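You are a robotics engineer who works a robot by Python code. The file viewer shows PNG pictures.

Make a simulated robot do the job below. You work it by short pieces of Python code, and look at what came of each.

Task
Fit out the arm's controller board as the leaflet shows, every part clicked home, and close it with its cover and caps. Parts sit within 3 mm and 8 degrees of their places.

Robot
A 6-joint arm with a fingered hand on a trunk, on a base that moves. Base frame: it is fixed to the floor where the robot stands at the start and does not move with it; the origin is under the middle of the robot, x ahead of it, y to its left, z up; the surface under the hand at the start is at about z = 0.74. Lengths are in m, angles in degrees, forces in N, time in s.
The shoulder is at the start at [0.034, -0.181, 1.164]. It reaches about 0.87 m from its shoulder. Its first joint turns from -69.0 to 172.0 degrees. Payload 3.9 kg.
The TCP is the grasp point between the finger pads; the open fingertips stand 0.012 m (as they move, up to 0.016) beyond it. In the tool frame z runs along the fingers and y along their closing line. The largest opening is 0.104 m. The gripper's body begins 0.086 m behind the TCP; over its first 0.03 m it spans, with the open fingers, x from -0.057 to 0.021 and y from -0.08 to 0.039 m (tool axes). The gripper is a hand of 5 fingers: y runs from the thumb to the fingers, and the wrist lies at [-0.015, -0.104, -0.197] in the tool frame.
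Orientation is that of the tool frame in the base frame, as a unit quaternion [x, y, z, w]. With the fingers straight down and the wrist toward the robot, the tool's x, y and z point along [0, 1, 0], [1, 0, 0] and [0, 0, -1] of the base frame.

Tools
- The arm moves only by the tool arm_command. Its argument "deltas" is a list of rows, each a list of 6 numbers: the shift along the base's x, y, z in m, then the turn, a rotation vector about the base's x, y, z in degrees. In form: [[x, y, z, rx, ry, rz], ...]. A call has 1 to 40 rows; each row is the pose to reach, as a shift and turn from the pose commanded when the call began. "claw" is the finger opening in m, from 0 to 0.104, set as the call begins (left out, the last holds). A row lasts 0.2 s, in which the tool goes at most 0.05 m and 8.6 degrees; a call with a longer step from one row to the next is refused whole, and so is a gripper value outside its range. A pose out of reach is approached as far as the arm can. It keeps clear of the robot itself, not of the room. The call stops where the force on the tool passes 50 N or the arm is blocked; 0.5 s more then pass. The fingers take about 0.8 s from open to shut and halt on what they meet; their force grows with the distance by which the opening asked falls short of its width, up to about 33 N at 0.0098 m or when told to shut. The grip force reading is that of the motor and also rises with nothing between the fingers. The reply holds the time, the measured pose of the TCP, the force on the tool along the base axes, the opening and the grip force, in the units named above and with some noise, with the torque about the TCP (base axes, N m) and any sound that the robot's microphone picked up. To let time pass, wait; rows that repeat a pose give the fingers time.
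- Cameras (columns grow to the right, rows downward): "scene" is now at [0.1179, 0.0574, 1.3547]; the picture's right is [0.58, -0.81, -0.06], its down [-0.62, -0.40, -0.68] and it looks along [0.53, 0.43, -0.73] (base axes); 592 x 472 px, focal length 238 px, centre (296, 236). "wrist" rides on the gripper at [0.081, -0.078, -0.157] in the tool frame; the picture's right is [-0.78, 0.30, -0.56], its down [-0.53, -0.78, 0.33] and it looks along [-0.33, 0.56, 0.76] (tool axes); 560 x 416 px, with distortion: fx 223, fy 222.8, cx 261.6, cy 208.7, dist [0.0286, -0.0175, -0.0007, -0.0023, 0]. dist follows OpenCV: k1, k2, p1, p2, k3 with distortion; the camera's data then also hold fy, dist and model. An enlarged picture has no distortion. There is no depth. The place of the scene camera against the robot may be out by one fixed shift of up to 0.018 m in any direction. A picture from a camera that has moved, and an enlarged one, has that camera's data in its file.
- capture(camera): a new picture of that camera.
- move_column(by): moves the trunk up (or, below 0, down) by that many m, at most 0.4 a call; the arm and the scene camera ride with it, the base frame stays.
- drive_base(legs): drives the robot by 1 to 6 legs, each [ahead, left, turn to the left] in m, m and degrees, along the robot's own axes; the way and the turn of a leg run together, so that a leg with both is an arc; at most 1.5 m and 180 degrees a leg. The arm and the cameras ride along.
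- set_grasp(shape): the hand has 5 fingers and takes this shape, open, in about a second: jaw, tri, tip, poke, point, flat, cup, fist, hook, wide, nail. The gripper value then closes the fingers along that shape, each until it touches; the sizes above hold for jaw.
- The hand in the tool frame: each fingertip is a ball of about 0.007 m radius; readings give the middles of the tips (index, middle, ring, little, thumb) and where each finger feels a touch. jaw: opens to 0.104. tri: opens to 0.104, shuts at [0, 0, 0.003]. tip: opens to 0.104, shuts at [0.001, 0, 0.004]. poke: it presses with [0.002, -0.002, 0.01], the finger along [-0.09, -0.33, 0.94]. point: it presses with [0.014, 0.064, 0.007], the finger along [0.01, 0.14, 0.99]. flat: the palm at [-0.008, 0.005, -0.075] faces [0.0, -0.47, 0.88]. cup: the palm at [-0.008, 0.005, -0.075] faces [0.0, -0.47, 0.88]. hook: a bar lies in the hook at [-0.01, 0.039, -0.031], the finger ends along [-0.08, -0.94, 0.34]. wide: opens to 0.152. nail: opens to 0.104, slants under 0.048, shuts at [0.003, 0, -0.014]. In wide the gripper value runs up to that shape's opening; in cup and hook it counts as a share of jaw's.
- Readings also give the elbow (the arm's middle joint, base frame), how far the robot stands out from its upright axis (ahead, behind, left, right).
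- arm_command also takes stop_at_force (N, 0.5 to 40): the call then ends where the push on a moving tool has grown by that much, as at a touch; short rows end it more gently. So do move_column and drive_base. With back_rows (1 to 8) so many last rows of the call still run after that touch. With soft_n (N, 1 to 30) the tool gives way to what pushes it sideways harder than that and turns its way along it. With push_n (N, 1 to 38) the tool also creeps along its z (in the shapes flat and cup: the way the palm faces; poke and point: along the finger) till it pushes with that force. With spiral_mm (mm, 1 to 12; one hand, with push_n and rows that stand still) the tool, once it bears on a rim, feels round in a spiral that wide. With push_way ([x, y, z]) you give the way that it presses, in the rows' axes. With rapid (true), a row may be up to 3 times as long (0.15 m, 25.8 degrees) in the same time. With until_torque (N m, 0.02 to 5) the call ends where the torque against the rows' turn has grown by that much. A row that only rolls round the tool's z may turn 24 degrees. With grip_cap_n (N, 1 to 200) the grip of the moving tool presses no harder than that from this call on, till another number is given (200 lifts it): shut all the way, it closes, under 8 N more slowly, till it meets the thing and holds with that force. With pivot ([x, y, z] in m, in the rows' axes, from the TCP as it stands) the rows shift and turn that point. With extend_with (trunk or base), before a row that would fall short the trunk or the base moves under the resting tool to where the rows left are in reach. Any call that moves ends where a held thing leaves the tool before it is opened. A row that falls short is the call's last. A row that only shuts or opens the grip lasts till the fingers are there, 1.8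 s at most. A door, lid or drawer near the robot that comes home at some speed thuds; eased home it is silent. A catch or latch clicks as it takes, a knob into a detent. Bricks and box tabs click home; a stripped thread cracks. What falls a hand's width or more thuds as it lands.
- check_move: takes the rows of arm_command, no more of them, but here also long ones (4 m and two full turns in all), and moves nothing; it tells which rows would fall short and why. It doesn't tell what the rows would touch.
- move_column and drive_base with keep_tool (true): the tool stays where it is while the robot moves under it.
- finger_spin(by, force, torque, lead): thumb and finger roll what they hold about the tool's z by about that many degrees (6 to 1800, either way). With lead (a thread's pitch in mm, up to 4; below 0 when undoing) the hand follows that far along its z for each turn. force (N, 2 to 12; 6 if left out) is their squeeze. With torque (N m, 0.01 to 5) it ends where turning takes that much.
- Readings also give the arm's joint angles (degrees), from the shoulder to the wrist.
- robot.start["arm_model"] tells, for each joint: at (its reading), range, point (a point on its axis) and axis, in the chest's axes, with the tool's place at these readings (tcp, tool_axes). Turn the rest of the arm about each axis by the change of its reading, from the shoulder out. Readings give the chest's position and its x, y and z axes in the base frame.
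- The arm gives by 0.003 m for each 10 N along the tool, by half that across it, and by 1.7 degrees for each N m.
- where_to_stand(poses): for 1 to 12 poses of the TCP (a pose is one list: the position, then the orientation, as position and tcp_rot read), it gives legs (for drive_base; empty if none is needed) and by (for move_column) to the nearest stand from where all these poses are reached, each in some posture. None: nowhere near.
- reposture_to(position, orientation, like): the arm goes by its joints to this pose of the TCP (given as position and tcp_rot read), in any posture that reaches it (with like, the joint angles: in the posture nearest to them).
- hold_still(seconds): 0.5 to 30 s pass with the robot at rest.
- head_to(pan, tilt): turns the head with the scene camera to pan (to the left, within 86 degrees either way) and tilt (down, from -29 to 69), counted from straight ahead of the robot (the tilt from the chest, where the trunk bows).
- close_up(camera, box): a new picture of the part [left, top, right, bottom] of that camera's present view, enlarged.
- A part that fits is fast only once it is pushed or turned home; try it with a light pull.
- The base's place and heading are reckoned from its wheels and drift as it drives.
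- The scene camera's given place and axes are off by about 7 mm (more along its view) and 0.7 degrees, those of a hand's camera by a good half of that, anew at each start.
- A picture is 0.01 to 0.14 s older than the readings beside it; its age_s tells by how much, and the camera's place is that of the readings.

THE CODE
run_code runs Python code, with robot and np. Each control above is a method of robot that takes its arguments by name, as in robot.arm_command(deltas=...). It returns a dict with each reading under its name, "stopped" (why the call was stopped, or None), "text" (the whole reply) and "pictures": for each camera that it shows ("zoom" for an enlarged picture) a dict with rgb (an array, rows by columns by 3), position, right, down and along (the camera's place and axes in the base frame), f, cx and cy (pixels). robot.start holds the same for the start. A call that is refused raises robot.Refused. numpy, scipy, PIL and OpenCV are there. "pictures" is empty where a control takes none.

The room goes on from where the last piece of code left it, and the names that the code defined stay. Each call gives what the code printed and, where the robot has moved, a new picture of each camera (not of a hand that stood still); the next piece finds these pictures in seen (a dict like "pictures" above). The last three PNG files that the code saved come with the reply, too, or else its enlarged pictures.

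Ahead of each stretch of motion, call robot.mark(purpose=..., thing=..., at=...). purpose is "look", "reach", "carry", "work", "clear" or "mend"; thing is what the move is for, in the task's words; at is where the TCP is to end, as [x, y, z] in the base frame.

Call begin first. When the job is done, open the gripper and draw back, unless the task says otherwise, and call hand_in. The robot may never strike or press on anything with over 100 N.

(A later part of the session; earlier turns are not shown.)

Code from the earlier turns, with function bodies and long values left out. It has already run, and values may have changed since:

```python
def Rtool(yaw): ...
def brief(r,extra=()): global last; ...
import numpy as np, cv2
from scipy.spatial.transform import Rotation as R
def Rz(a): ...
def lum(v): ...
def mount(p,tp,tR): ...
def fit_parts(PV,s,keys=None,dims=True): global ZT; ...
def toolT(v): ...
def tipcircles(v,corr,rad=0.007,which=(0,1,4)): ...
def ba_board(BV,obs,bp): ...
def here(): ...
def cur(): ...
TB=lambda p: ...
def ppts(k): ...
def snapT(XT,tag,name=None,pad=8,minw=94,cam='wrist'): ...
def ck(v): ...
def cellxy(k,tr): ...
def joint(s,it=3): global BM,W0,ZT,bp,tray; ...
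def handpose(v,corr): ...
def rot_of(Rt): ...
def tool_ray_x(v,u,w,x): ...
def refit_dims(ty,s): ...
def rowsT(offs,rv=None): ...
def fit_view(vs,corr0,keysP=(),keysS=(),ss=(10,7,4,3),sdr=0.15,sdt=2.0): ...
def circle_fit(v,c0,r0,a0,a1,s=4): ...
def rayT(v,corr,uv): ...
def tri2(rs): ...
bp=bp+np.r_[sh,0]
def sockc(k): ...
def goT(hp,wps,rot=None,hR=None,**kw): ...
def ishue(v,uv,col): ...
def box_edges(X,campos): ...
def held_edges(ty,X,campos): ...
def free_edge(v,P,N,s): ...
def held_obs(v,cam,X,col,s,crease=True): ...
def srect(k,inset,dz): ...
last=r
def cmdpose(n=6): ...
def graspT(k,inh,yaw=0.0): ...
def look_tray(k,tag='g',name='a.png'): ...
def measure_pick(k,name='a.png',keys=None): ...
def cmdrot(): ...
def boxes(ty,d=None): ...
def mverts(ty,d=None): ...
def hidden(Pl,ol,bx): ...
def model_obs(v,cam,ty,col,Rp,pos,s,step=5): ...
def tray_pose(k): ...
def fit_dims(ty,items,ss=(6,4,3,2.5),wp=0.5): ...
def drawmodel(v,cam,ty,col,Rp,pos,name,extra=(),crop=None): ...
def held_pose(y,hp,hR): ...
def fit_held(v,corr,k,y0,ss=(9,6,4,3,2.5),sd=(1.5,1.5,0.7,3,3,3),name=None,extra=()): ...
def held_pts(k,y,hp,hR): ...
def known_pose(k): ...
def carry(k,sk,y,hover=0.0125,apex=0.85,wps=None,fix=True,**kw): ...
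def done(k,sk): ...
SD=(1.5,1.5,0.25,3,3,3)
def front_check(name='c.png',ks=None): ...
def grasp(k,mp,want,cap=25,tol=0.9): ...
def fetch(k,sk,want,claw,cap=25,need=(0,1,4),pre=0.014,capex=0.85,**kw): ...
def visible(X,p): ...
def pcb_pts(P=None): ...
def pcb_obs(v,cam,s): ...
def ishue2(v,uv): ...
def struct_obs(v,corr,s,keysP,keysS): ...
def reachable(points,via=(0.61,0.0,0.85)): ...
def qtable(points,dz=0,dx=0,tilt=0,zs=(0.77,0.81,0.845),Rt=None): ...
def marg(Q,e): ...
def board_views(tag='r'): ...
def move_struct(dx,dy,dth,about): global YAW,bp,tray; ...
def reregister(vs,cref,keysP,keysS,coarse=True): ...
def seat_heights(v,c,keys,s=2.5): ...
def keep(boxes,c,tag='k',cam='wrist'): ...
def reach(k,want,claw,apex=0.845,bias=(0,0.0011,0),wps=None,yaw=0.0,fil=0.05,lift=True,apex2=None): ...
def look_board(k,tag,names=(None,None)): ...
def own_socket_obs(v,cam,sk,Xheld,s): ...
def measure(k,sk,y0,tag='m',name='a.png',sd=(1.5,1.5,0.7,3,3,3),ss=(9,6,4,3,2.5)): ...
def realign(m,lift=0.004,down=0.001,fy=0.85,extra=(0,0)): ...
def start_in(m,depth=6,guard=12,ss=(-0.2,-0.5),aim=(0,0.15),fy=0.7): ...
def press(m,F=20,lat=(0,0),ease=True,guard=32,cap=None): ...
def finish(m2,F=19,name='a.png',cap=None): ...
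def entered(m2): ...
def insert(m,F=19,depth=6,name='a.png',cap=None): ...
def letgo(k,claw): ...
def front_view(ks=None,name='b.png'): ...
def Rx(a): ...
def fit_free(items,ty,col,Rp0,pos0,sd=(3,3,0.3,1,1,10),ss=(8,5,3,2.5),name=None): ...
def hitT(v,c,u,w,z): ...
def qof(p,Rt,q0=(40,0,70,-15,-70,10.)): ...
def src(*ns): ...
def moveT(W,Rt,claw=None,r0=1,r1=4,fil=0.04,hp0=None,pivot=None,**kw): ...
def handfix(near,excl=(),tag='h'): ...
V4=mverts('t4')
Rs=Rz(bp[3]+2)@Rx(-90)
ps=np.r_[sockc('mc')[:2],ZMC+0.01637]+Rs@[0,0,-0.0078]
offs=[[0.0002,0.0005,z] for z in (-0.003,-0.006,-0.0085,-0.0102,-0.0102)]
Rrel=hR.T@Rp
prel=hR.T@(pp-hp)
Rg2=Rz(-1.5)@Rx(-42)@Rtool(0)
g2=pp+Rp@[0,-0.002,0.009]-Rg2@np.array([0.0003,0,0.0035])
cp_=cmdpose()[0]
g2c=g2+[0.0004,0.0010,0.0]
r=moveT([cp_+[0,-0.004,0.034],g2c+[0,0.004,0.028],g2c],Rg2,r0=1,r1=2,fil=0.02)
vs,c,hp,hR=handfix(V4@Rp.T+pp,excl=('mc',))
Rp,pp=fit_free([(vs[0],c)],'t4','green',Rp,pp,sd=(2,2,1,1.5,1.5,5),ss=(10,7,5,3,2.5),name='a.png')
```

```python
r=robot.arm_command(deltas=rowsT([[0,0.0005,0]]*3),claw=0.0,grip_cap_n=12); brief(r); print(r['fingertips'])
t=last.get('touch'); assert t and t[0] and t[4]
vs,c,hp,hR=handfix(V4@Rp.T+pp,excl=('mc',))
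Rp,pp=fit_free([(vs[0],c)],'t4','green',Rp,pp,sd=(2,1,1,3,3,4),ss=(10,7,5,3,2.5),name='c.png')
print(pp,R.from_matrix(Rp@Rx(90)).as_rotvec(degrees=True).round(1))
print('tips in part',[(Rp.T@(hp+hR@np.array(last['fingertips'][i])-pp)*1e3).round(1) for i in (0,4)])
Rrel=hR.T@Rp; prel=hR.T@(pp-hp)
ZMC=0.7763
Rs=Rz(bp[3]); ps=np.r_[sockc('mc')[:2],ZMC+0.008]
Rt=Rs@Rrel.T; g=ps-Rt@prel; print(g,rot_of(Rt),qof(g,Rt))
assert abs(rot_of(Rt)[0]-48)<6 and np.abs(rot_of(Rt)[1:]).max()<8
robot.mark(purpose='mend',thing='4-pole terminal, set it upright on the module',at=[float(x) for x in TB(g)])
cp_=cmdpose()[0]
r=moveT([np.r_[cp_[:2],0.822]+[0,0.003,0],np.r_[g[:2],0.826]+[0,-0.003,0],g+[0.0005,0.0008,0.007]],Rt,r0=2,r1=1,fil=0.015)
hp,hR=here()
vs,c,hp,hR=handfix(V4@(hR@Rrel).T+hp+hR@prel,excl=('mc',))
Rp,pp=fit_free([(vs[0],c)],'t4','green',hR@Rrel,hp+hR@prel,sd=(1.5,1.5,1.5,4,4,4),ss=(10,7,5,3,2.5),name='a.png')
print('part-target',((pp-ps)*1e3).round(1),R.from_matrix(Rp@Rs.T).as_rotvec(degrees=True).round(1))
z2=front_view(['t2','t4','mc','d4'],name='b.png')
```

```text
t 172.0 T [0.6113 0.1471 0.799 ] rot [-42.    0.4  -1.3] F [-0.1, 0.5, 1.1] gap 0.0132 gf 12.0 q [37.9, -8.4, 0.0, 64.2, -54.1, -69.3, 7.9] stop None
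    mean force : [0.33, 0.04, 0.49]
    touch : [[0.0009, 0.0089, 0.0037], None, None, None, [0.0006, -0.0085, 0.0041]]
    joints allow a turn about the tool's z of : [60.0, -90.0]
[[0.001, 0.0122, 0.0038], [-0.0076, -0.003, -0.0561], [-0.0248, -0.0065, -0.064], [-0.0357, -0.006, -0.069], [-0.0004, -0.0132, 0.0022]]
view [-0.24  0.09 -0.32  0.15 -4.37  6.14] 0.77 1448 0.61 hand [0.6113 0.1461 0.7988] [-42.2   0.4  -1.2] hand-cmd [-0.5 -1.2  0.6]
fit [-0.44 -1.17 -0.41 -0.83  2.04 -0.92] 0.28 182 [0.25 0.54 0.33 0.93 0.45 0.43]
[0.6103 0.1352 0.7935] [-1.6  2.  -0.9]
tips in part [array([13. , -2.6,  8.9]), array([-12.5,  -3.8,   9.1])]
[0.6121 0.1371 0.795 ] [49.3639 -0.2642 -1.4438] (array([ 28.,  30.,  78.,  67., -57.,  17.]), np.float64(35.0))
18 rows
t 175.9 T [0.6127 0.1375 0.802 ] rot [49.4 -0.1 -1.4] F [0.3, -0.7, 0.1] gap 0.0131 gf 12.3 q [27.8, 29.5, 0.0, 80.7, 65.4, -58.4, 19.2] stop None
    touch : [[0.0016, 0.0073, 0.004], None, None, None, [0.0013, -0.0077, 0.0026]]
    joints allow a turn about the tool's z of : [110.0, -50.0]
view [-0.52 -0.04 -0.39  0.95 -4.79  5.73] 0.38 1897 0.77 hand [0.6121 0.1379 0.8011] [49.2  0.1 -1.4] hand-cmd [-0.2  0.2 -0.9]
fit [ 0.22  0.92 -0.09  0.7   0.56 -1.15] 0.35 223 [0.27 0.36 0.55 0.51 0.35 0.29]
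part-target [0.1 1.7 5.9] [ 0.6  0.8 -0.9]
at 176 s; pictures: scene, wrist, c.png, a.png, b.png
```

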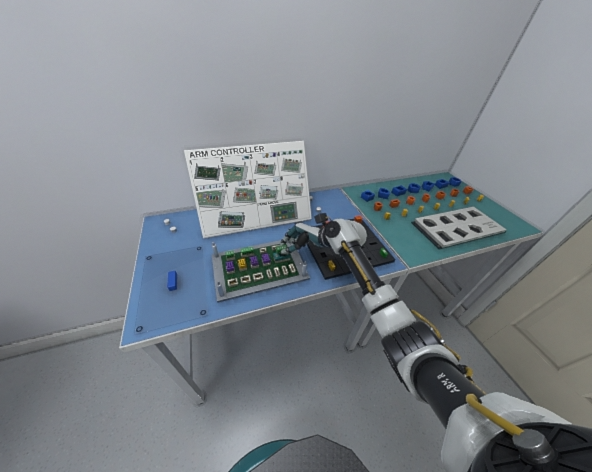

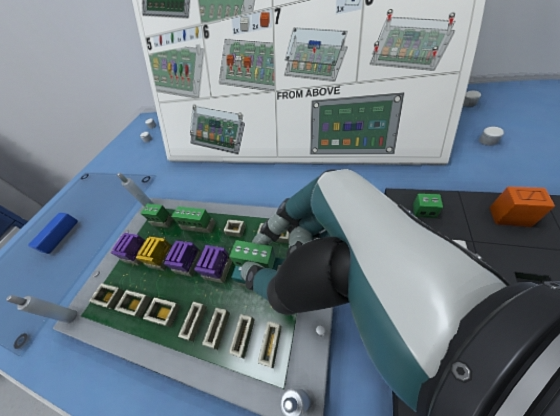

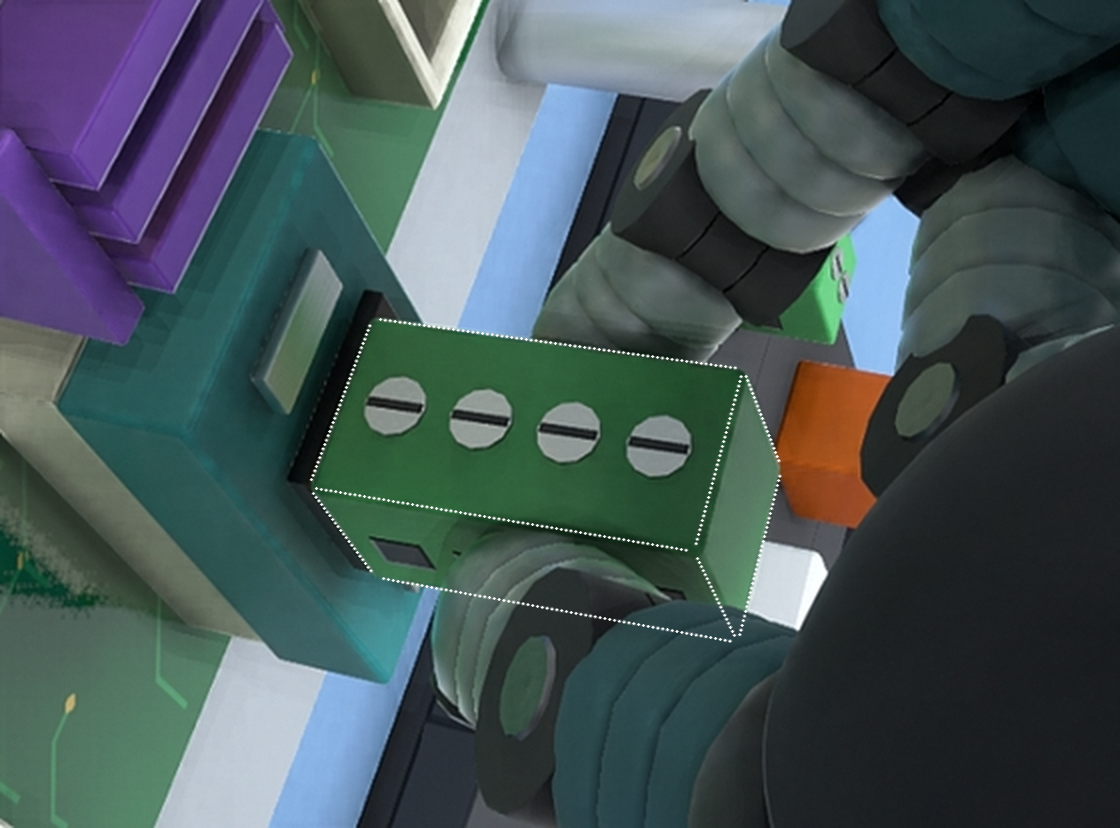

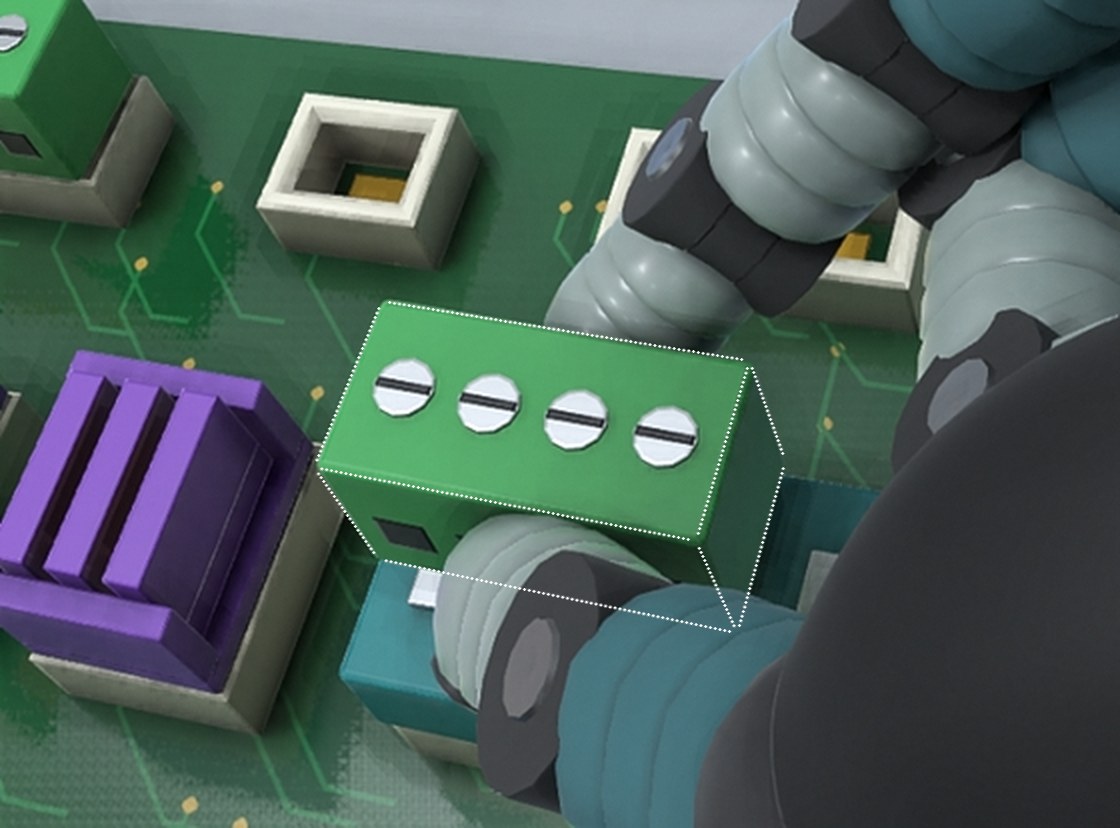

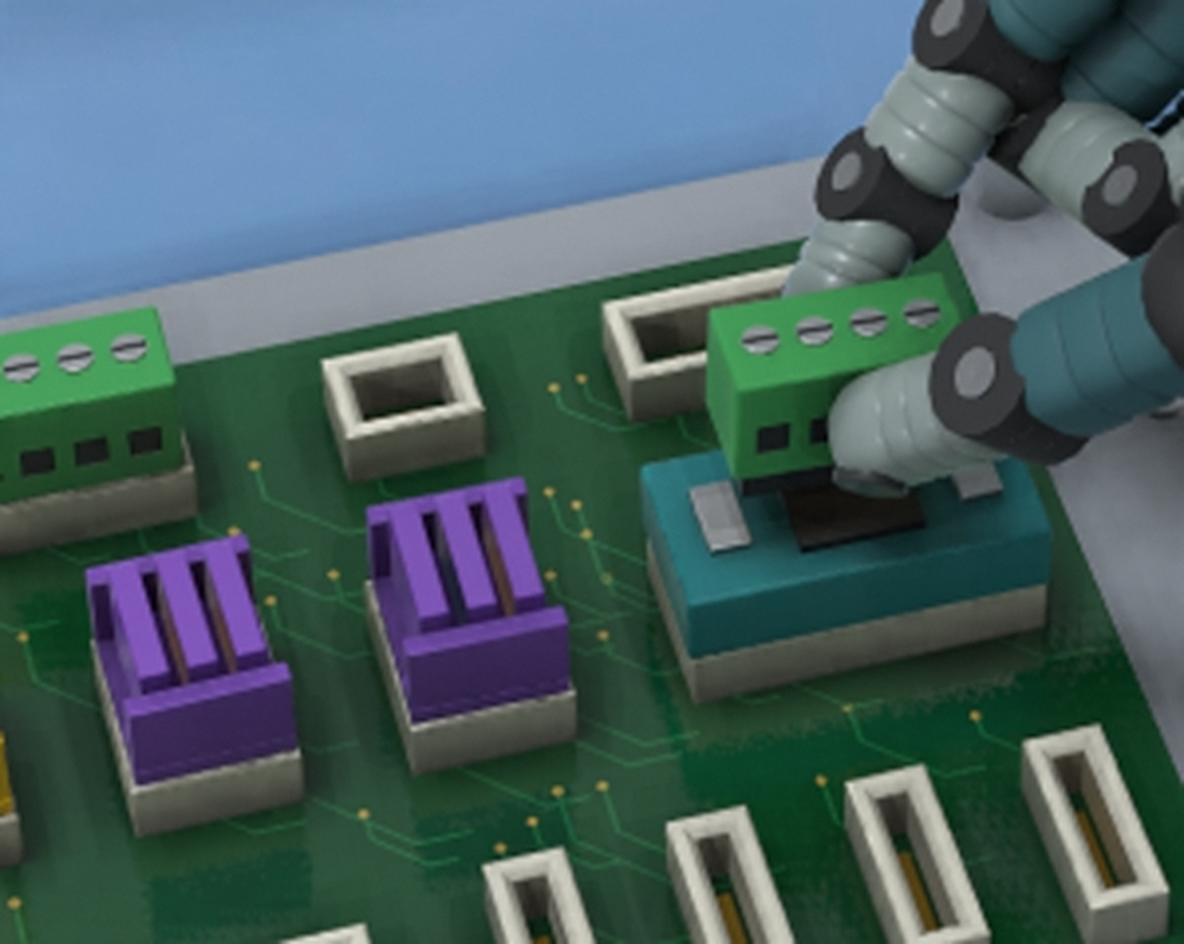

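```python
offs=[[0.0,-0.0013*f,z] for f,z in ((0.6,-0.003),(1,-0.0055),(1,-0.0068),(1,-0.0068),(1,-0.0068))]
r=robot.arm_command(deltas=rowsT(offs)); brief(r)
Rrel=hR.T@Rp; prel=hR.T@(pp-hp); hp,hR=here()
vs,c,hp,hR=handfix(V4@(hR@Rrel).T+hp+hR@prel,excl=('mc',))
Rp,pp=fit_free([(vs[0],c)],'t4','green',hR@Rrel,hp+hR@prel,sd=(1.5,1.5,1.5,4,4,4),ss=(10,7,5,3,2.5),name='a.png')
print('part-target',((pp-ps)*1e3).round(1),R.from_matrix(Rp@Rs.T).as_rotvec(degrees=True).round(1))
z2=front_view(['t2','t4','mc','d4'],name='b.png')
```

```text
t 176.9 T [0.6132 0.1362 0.7971] rot [49.2 -0.2 -1.4] F [-0.2, 0.5, 1.3] gap 0.0131 gf 12.3 q [27.9, 29.4, 0.0, 79.5, 65.7, -57.9, 18.0] stop None
    mean force : [-0.24, 0.05, 1.19]
    touch : [[0.0011, 0.0078, 0.0035], None, None, None, [0.0022, -0.0085, 0.003]]
    joints allow a turn about the tool's z of : [110.0, -50.0]
view [-0.46 -0.08 -0.27  0.13 -5.44  4.56] 0.39 1823 0.79 hand [0.6122 0.1363 0.7951] [49.1  0.  -1.4] hand-cmd [-0.6 -0.2 -0.1]
fit [-0.01 -0.02  0.1  -1.7   0.51 -1.04] 0.4 221 [0.3  0.38 0.59 0.5  0.37 0.29]
part-target [0.3 0.1 0.1] [-1.2  1.3 -2. ]
at 177 s; pictures: scene, wrist, a.png, b.png
```

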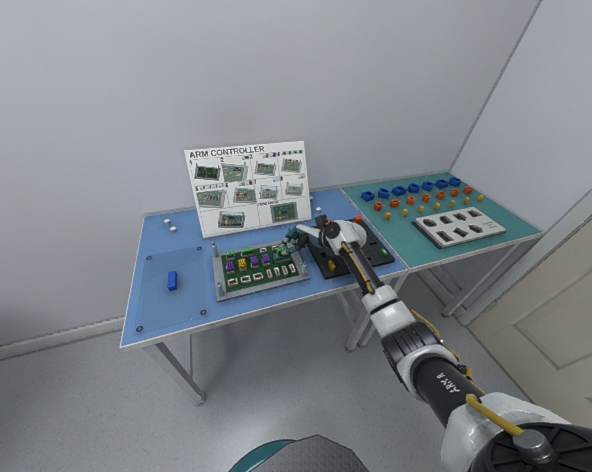

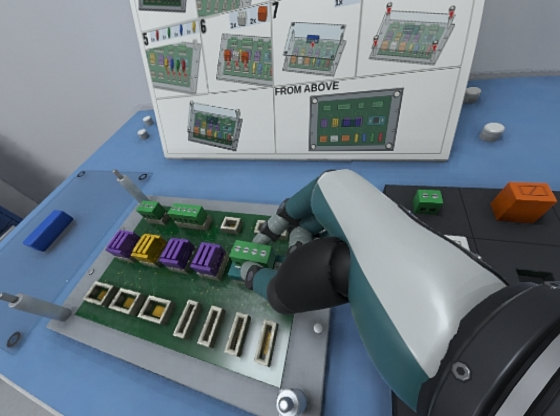

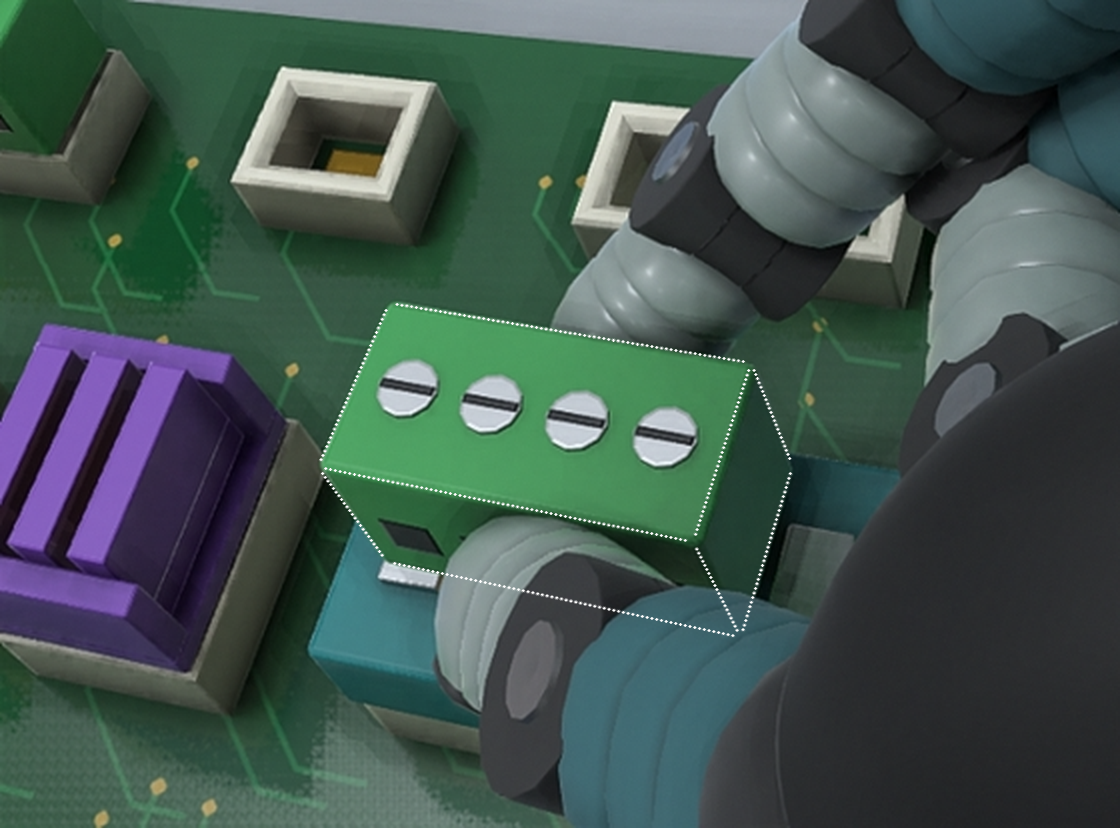

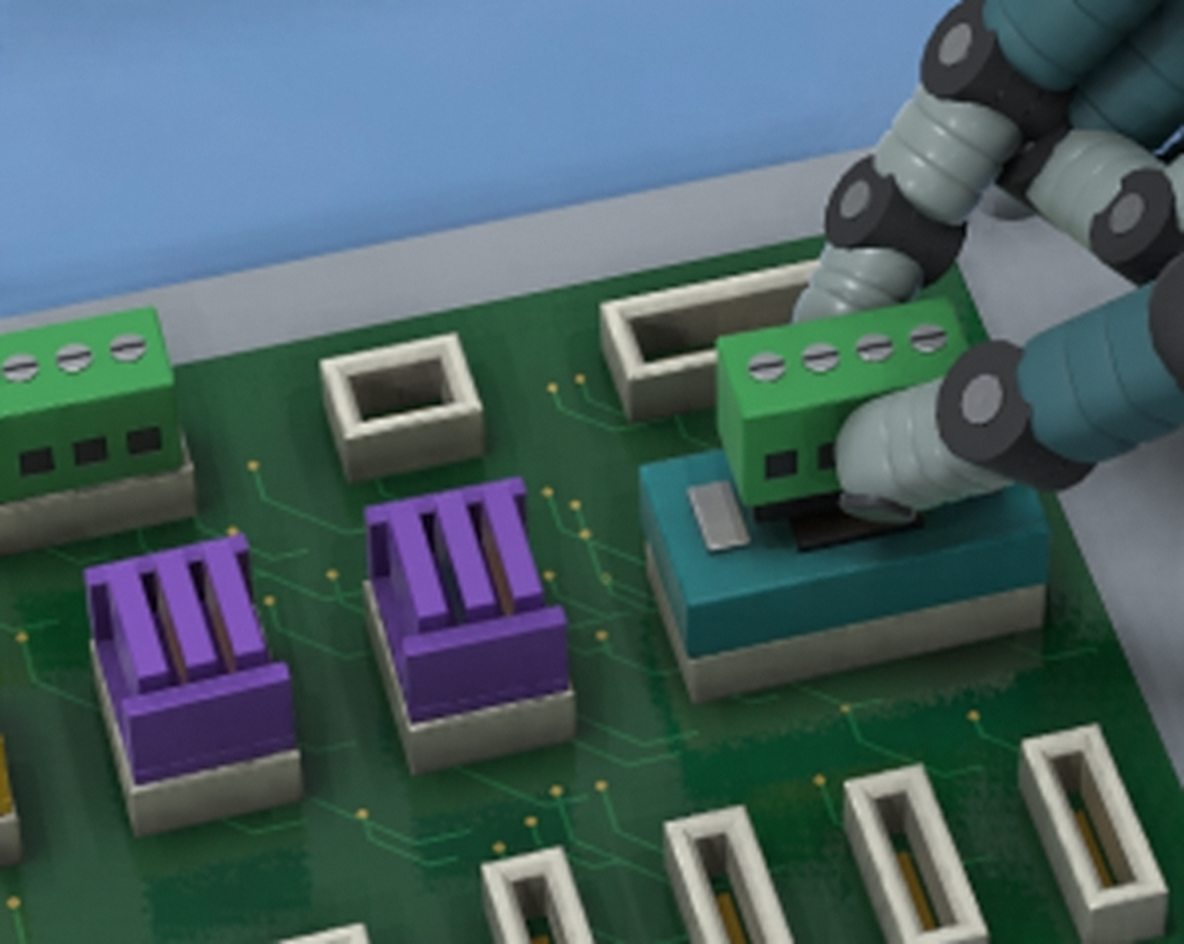

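```python
r=robot.arm_command(deltas=[[0.0]*6],claw=0.032); brief(r); print(r['fingertips'])
vs,c,hp,hR=handfix(V4@Rp.T+pp,excl=('mc',))
Rp,pp=fit_free([(vs[0],c)],'t4','green',Rz(bp[3]-1.5),pp,sd=(2,2,1,1.5,1.5,5),ss=(10,7,5,3,2.5),name='c.png')
rv=R.from_matrix(Rp).as_rotvec(degrees=True); print(pp,rv.round(1))
z2=front_view(['t2','t4','mc','d4'],name='b.png')
```

```text
t 178.4 T [0.613  0.1366 0.7945] rot [49.2 -0.2 -1.4] F [-0.2, -0.9, 0.4] gap 0.0323 gf 0.2 q [27.9, 29.4, 0.0, 79.5, 65.7, -57.9, 18.0] stop None
    mean force : [0.04, -0.18, 0.64]
    joints allow a turn about the tool's z of : [110.0, -50.0]
[[0.0, 0.0227, 0.0034], [-0.0086, -0.0042, -0.0469], [-0.0251, -0.007, -0.055], [-0.0363, -0.0081, -0.0619], [0.0012, -0.0231, 0.0025]]
view [-0.44 -0.08 -0.26  0.19 -5.26  4.54] 0.37 1805 0.79 hand [0.6122 0.1364 0.7945] [49.1  0.  -1.4] hand-cmd [-0.2 -0.1 -0.4]
fit [-0.8  -0.46  0.78 -1.82  0.69 -1.47] 0.35 294 [0.15 0.22 0.36 0.35 0.22 0.19]
[0.6108 0.1424 0.7851] [-1.8  0.7 -2.3]
at 178 s; pictures: scene, wrist, c.png, b.png
```

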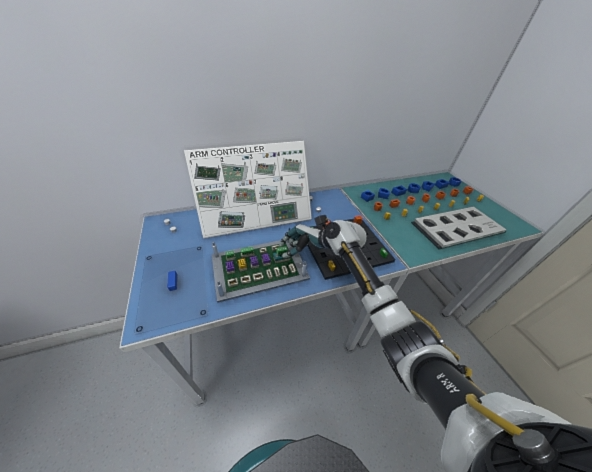

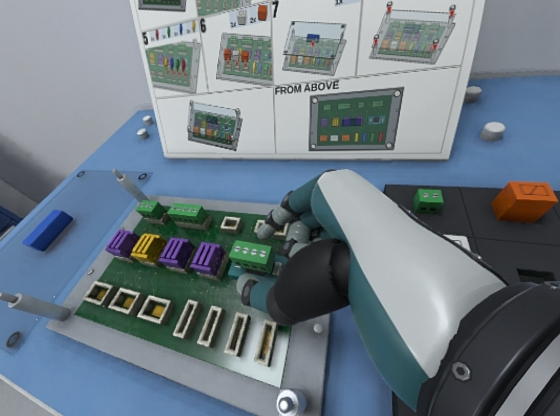

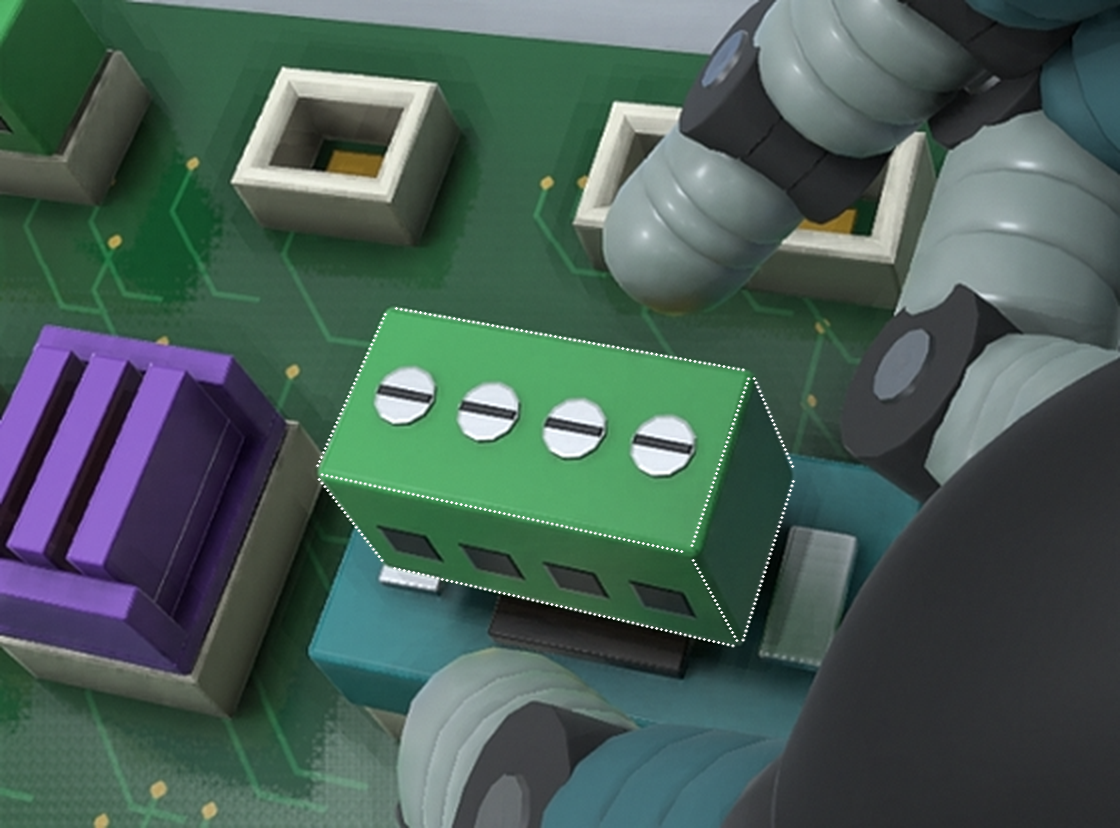

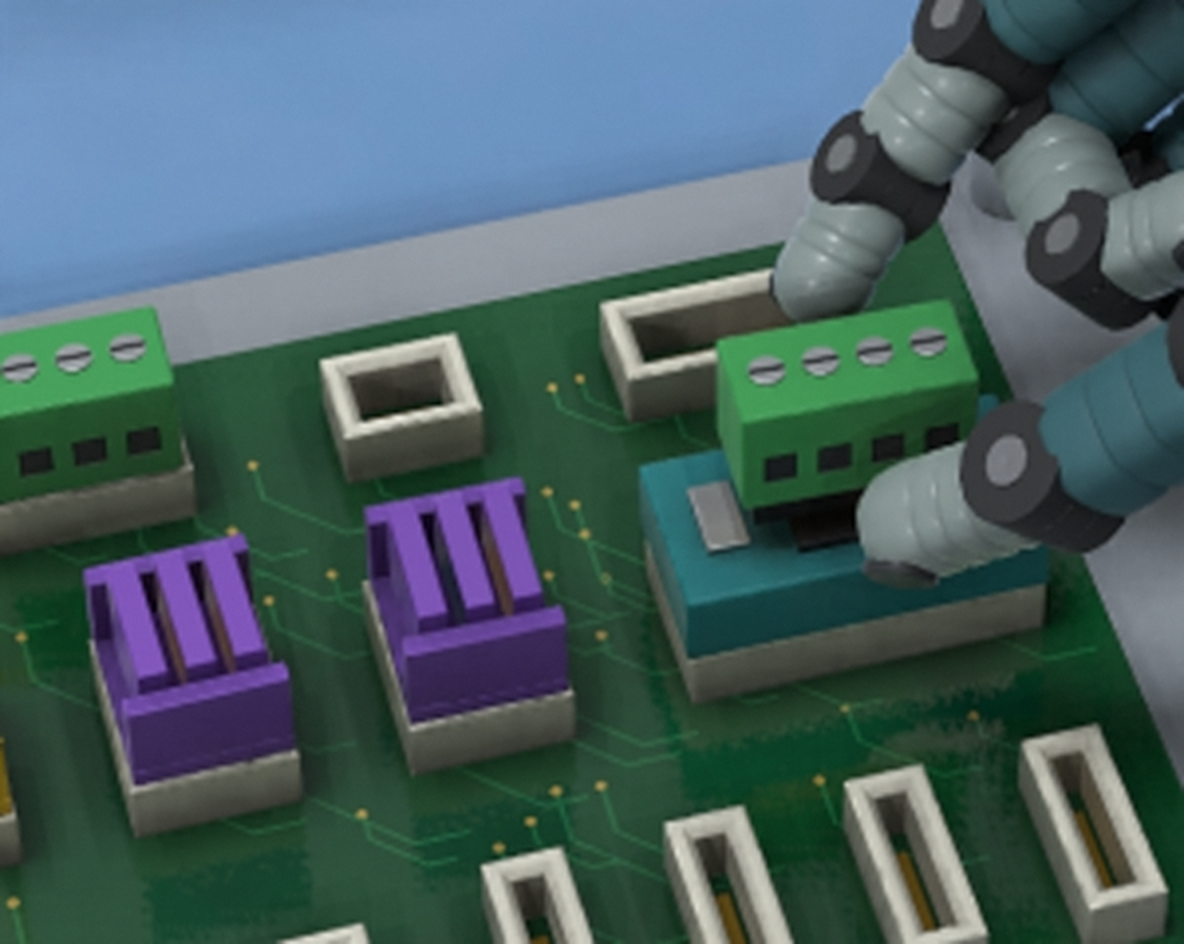

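```python
WT=np.array([0.4,-0.2,14.0])
Rg3=Rtool(-1.8); g3=pp-Rg3@WT*1e-3; print(g3,qof(g3,Rg3))
robot.mark(purpose='mend',thing='4-pole terminal, upright grip for its socket',at=[float(x) for x in TB(g3)])
cp_=cmdpose()[0]; g3c=g3+[0.0003,0.0004,0.0]
r=moveT([(cp_+g3c)/2+[0,0,0.022],g3c],Rg3,r0=0,r1=1,fil=0.012)
vs,c,hp,hR=handfix(V4@Rp.T+pp,excl=('mc',))
Rp,pp=fit_free([(vs[0],c)],'t4','green',Rz(-2),pp,sd=(2,2,1,1.5,1.5,5),ss=(10,7,5,3,2.5),name='a.png')
print(pp,R.from_matrix(Rp).as_rotvec(degrees=True).round(1),'in tool',(hR.T@(pp-hp)*1e3).round(1))
print('tips in part',[(Rp.T@(hp+hR@np.array(last['fingertips'][i])-pp)*1e3).round(1) for i in (0,4)])
```

```text
[0.611  0.142  0.7991] (array([ 35.,   7.,  85.,  -1., -78.,  12.]), np.float64(21.0))
10 rows
t 180.7 T [0.6103 0.1423 0.8001] rot [ 0.1  0.1 -1.9] F [-0.2, 0.5, -0.2] gap 0.0323 gf 0.1 q [34.8, 6.6, 0.0, 85.2, -1.5, -78.5, 11.7] stop None
    joints allow a turn about the tool's z of : [100.0, -90.0]
view [-0.27 -0.12 -0.32  0.65 -2.86  5.89] 0.27 1082 0.85 hand [0.6105 0.1415 0.7998] [-0.1  0.1 -1.7] hand-cmd [-1.2 -0.6  0.7]
fit [ 0.13  0.42 -0.56  0.5   0.77  1.15] 0.41 326 [0.12 0.16 0.28 0.26 0.24 0.19]
[0.611  0.1428 0.7846] [ 0.5  0.8 -0.8] in tool [ 1.3  0.5 15.2]
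tips in part [array([22.1, -1.5, 12.1]), array([-24.9,  -0.2,  12.2])]
at 181 s; pictures: scene, wrist, a.png
```

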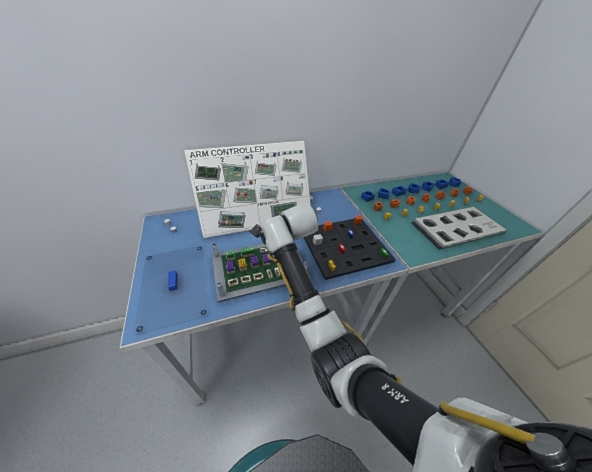

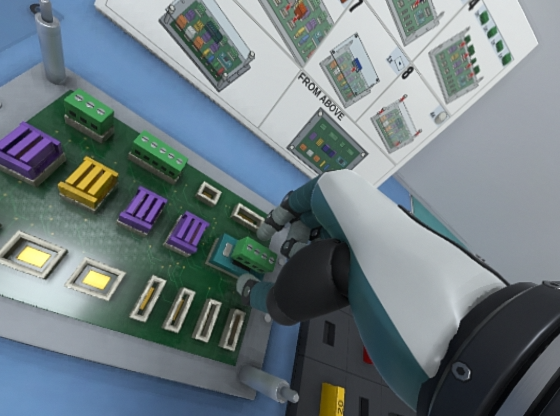

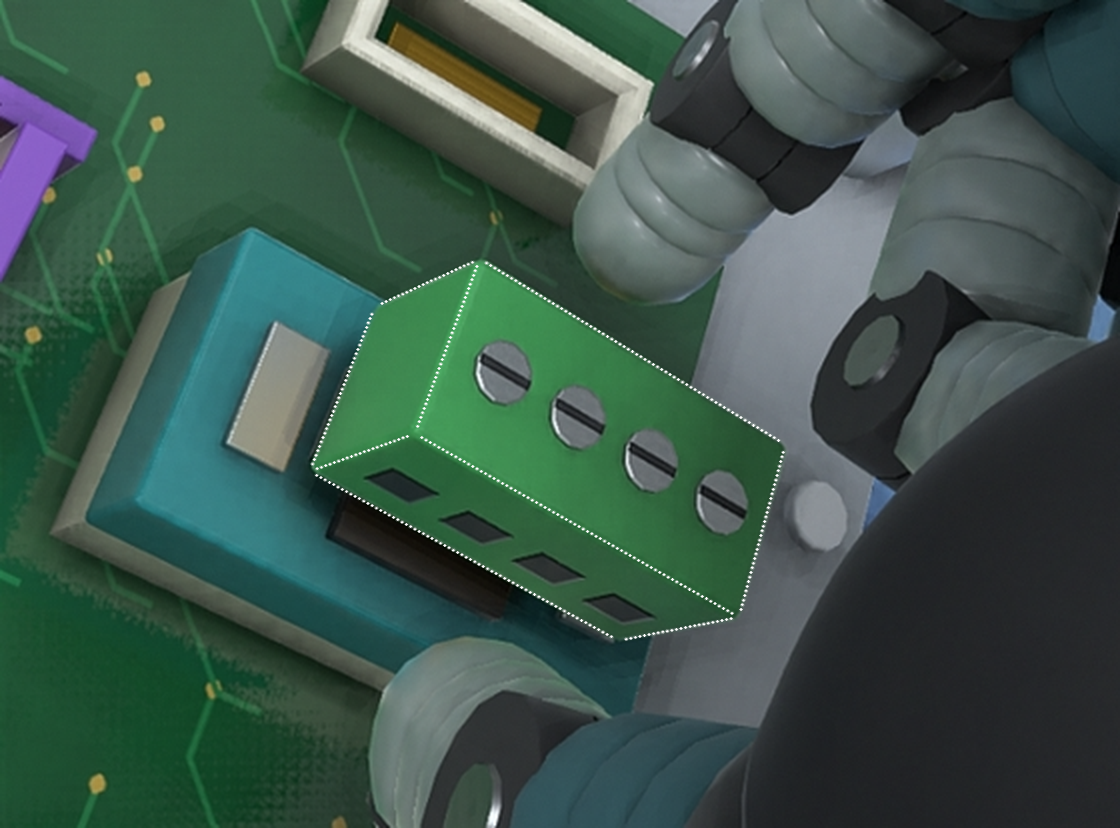

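```python
d=np.array([0.0008,0.0007,-0.0012])
r=robot.arm_command(deltas=rowsT([d,d,d]),claw=0.0,grip_cap_n=15); brief(r); print(r['fingertips'])
t=last.get('touch'); assert t and t[0] and t[4]
vs,c,hp,hR=handfix(V4@Rp.T+pp,excl=('mc',))
y0=np.r_[hR.T@(pp-hp)*1e3,0,0,-0.8-rot_of(hR)[2]]
y,e,n,sg=fit_held(vs[0],c,'t4',y0,name='b.png',sd=(1.0,1.0,0.4,2,2,2),ss=(6,4,3,2.5)); print(y0.round(2),y.round(2),e,n)
r=carry('t4','t4',y,apex=0.812)
m=measure('t4','t4',y,sd=SD)
```

```text
t 181.8 T [0.612  0.1436 0.7998] rot [ 0.1  0.1 -1.9] F [0.9, 0.2, 1.6] gap 0.0069 gf 12.7 q [34.9, 6.5, 0.0, 84.8, -1.6, -78.2, 11.7] stop None
    mean force : [0.22, 0.24, 0.51]
    touch : [[0.0, 0.0084, 0.0051], None, None, None, [-0.0002, -0.0082, 0.0039]]
    joints allow a turn about the tool's z of : [100.0, -90.0]
[[-0.0002, 0.0127, 0.0047], [-0.0102, -0.0028, -0.0469], [-0.0251, -0.007, -0.055], [-0.0363, -0.0081, -0.0619], [0.0, -0.0151, 0.0036]]
view [-0.2  -0.04 -0.37  0.76 -2.77  5.9 ] 0.28 1087 0.86 hand [0.6113 0.1427 0.799 ] [ 0.   0.1 -1.7] hand-cmd [-1.3 -0.5  0.9]
[ 0.07 -0.33 14.4   0.    0.    0.95] [-0.   -0.94 14.5   0.33 -0.    1.82] 0.263297688756694 138
t 183.3 T [0.6618 0.1478 0.7897] rot [-0.  -0.2 -1.9] F [0.6, -0.8, -0.2] gap 0.0087 gf 14.9 q [43.4, 6.1, 0.0, 68.3, -2.1, -69.9, 11.1] stop None
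    touch : [[0.0076, 0.0063, 0.004], None, None, None, [0.0041, -0.0096, 0.0027]]
    joints allow a turn about the tool's z of : [70.0, -60.0]
view [-0.28 -0.07 -0.38  0.22 -4.47  6.06] 0.22 247 1.0 | hand [0.661  0.1463 0.7888] [-0.1 -0.1 -1.8] hand-cmd [-0.6  0.1 -0.8] own rim [0. 0.] 0
   held [ 0.9   0.29 14.5  -2.11 -2.41  9.34] 0.43 71 | body-socket [ 1.02  0.86 12.21] plug [1.38 0.57 4.22] tilt [-2.2 -2.5  6.9]
at 183 s; pictures: scene, wrist, b.png, a.png
```

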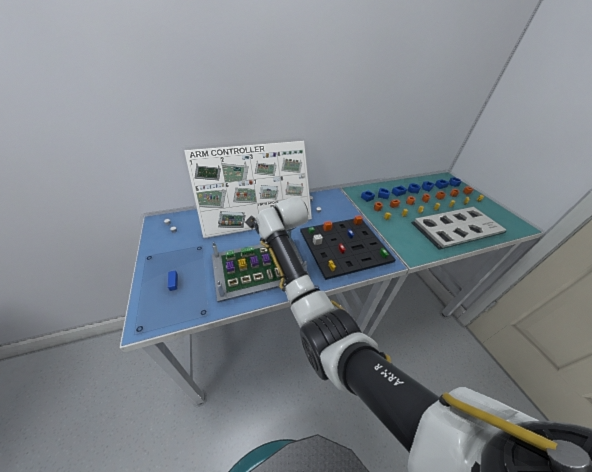

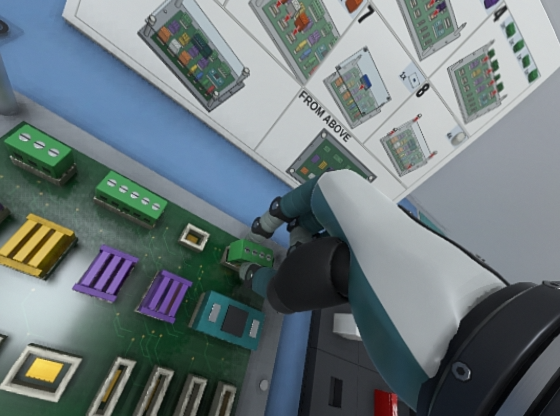

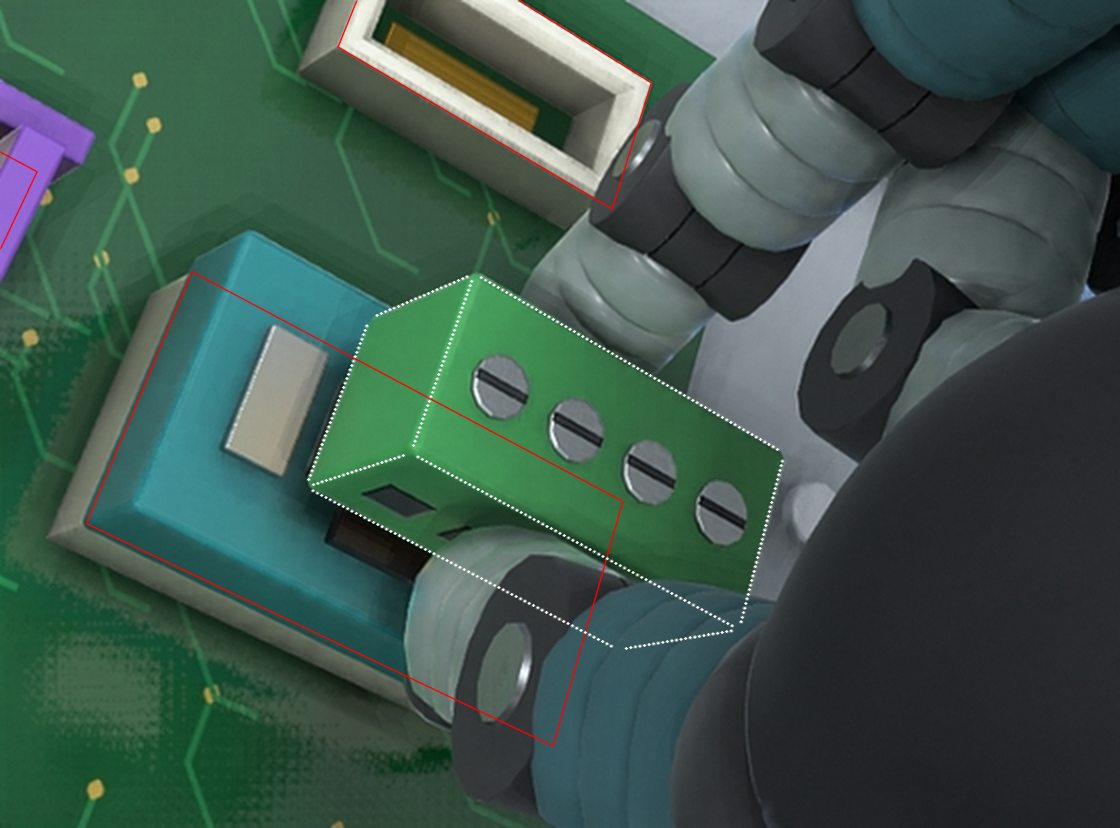

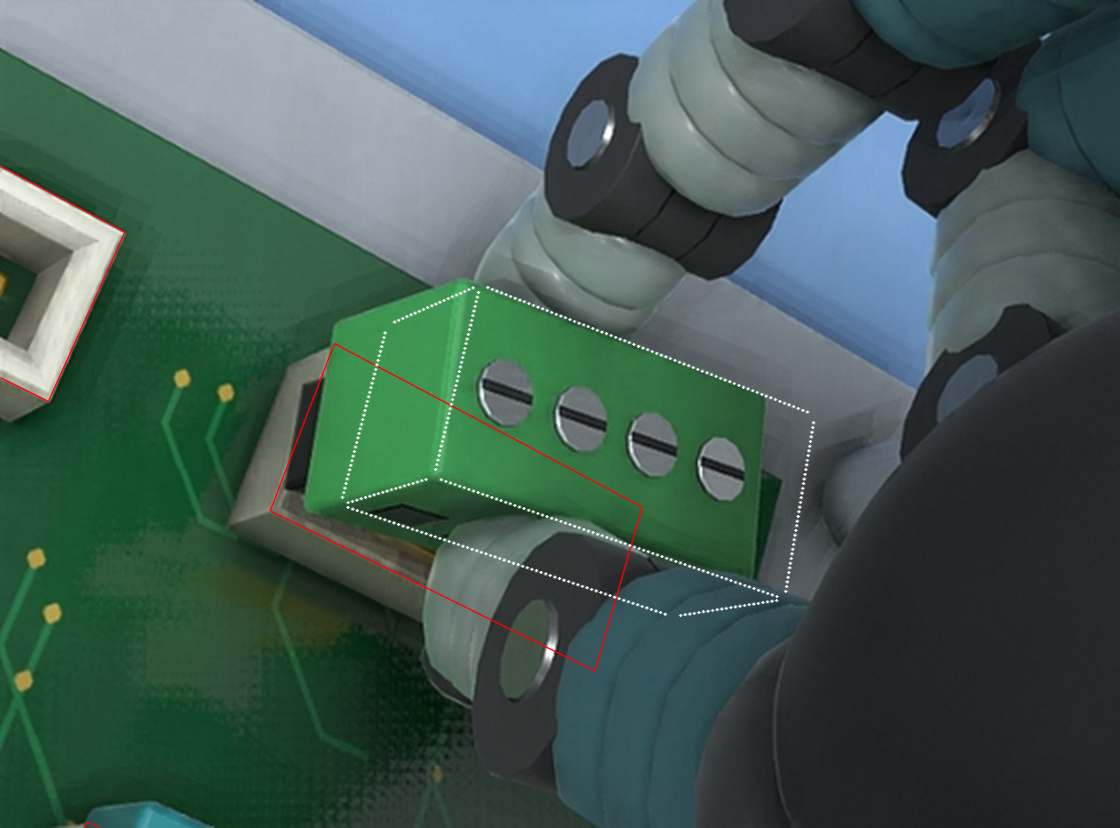

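```python
print(last['fingertips'])
v=m['vs'][0]; c=m['c']
best=None
for x0 in ([4,0,14,10,0,10],[4,0,14,15,0,12],[5,0,14,5,0,10],[4,-1,14,12,-4,12]):
    y,e,n,sg=fit_held(v,c,'t4',np.array(x0,float),sd=(4,2,1.5,10,6,6),ss=(16,12,8,5,3,2.5)); print(y.round(2),round(e,2),n)
    if best is None or n>best[1]: best=(y,n)
y,e,n,sg=fit_held(v,c,'t4',best[0],sd=(4,2,1.5,10,6,6),ss=(5,3,2.5),name='a.png'); print(y.round(2),round(e,2),n,sg.round(2))
z2=front_view(['t2','t4','mc','d4'],name='b.png')
r=robot.check_move(deltas=[[0.0]*6]); print(r['text'])
```

```text
[[0.009, 0.0094, 0.0053], [-0.0095, -0.002, -0.0575], [-0.0251, -0.0043, -0.0653], [-0.0368, -0.0051, -0.0701], [0.002, -0.0146, 0.0031]]
[ 6.75 -2.37 12.86  8.93  2.43 13.96] 0.33 137
[ 3.72  0.76 15.24  4.85 -3.99 11.62] 1.04 92
[ 6.76 -2.38 12.86  8.93  2.43 13.96] 0.34 137
[ 6.77 -2.39 12.83  8.95  2.41 13.96] 0.35 138
[ 6.88 -2.5  12.62  8.99  2.46 13.94] 0.3 139 [0.24 0.23 0.44 0.29 0.41 0.26]
every row is in reach
fingertips at the last pose, as now bent (base frame): [[0.597, 0.344, 0.784], [0.59, 0.324, 0.847], [0.592, 0.308, 0.855], [0.593, 0.296, 0.859], [0.575, 0.331, 0.786]]
at 183 s; pictures: scene, wrist, a.png, b.png
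```

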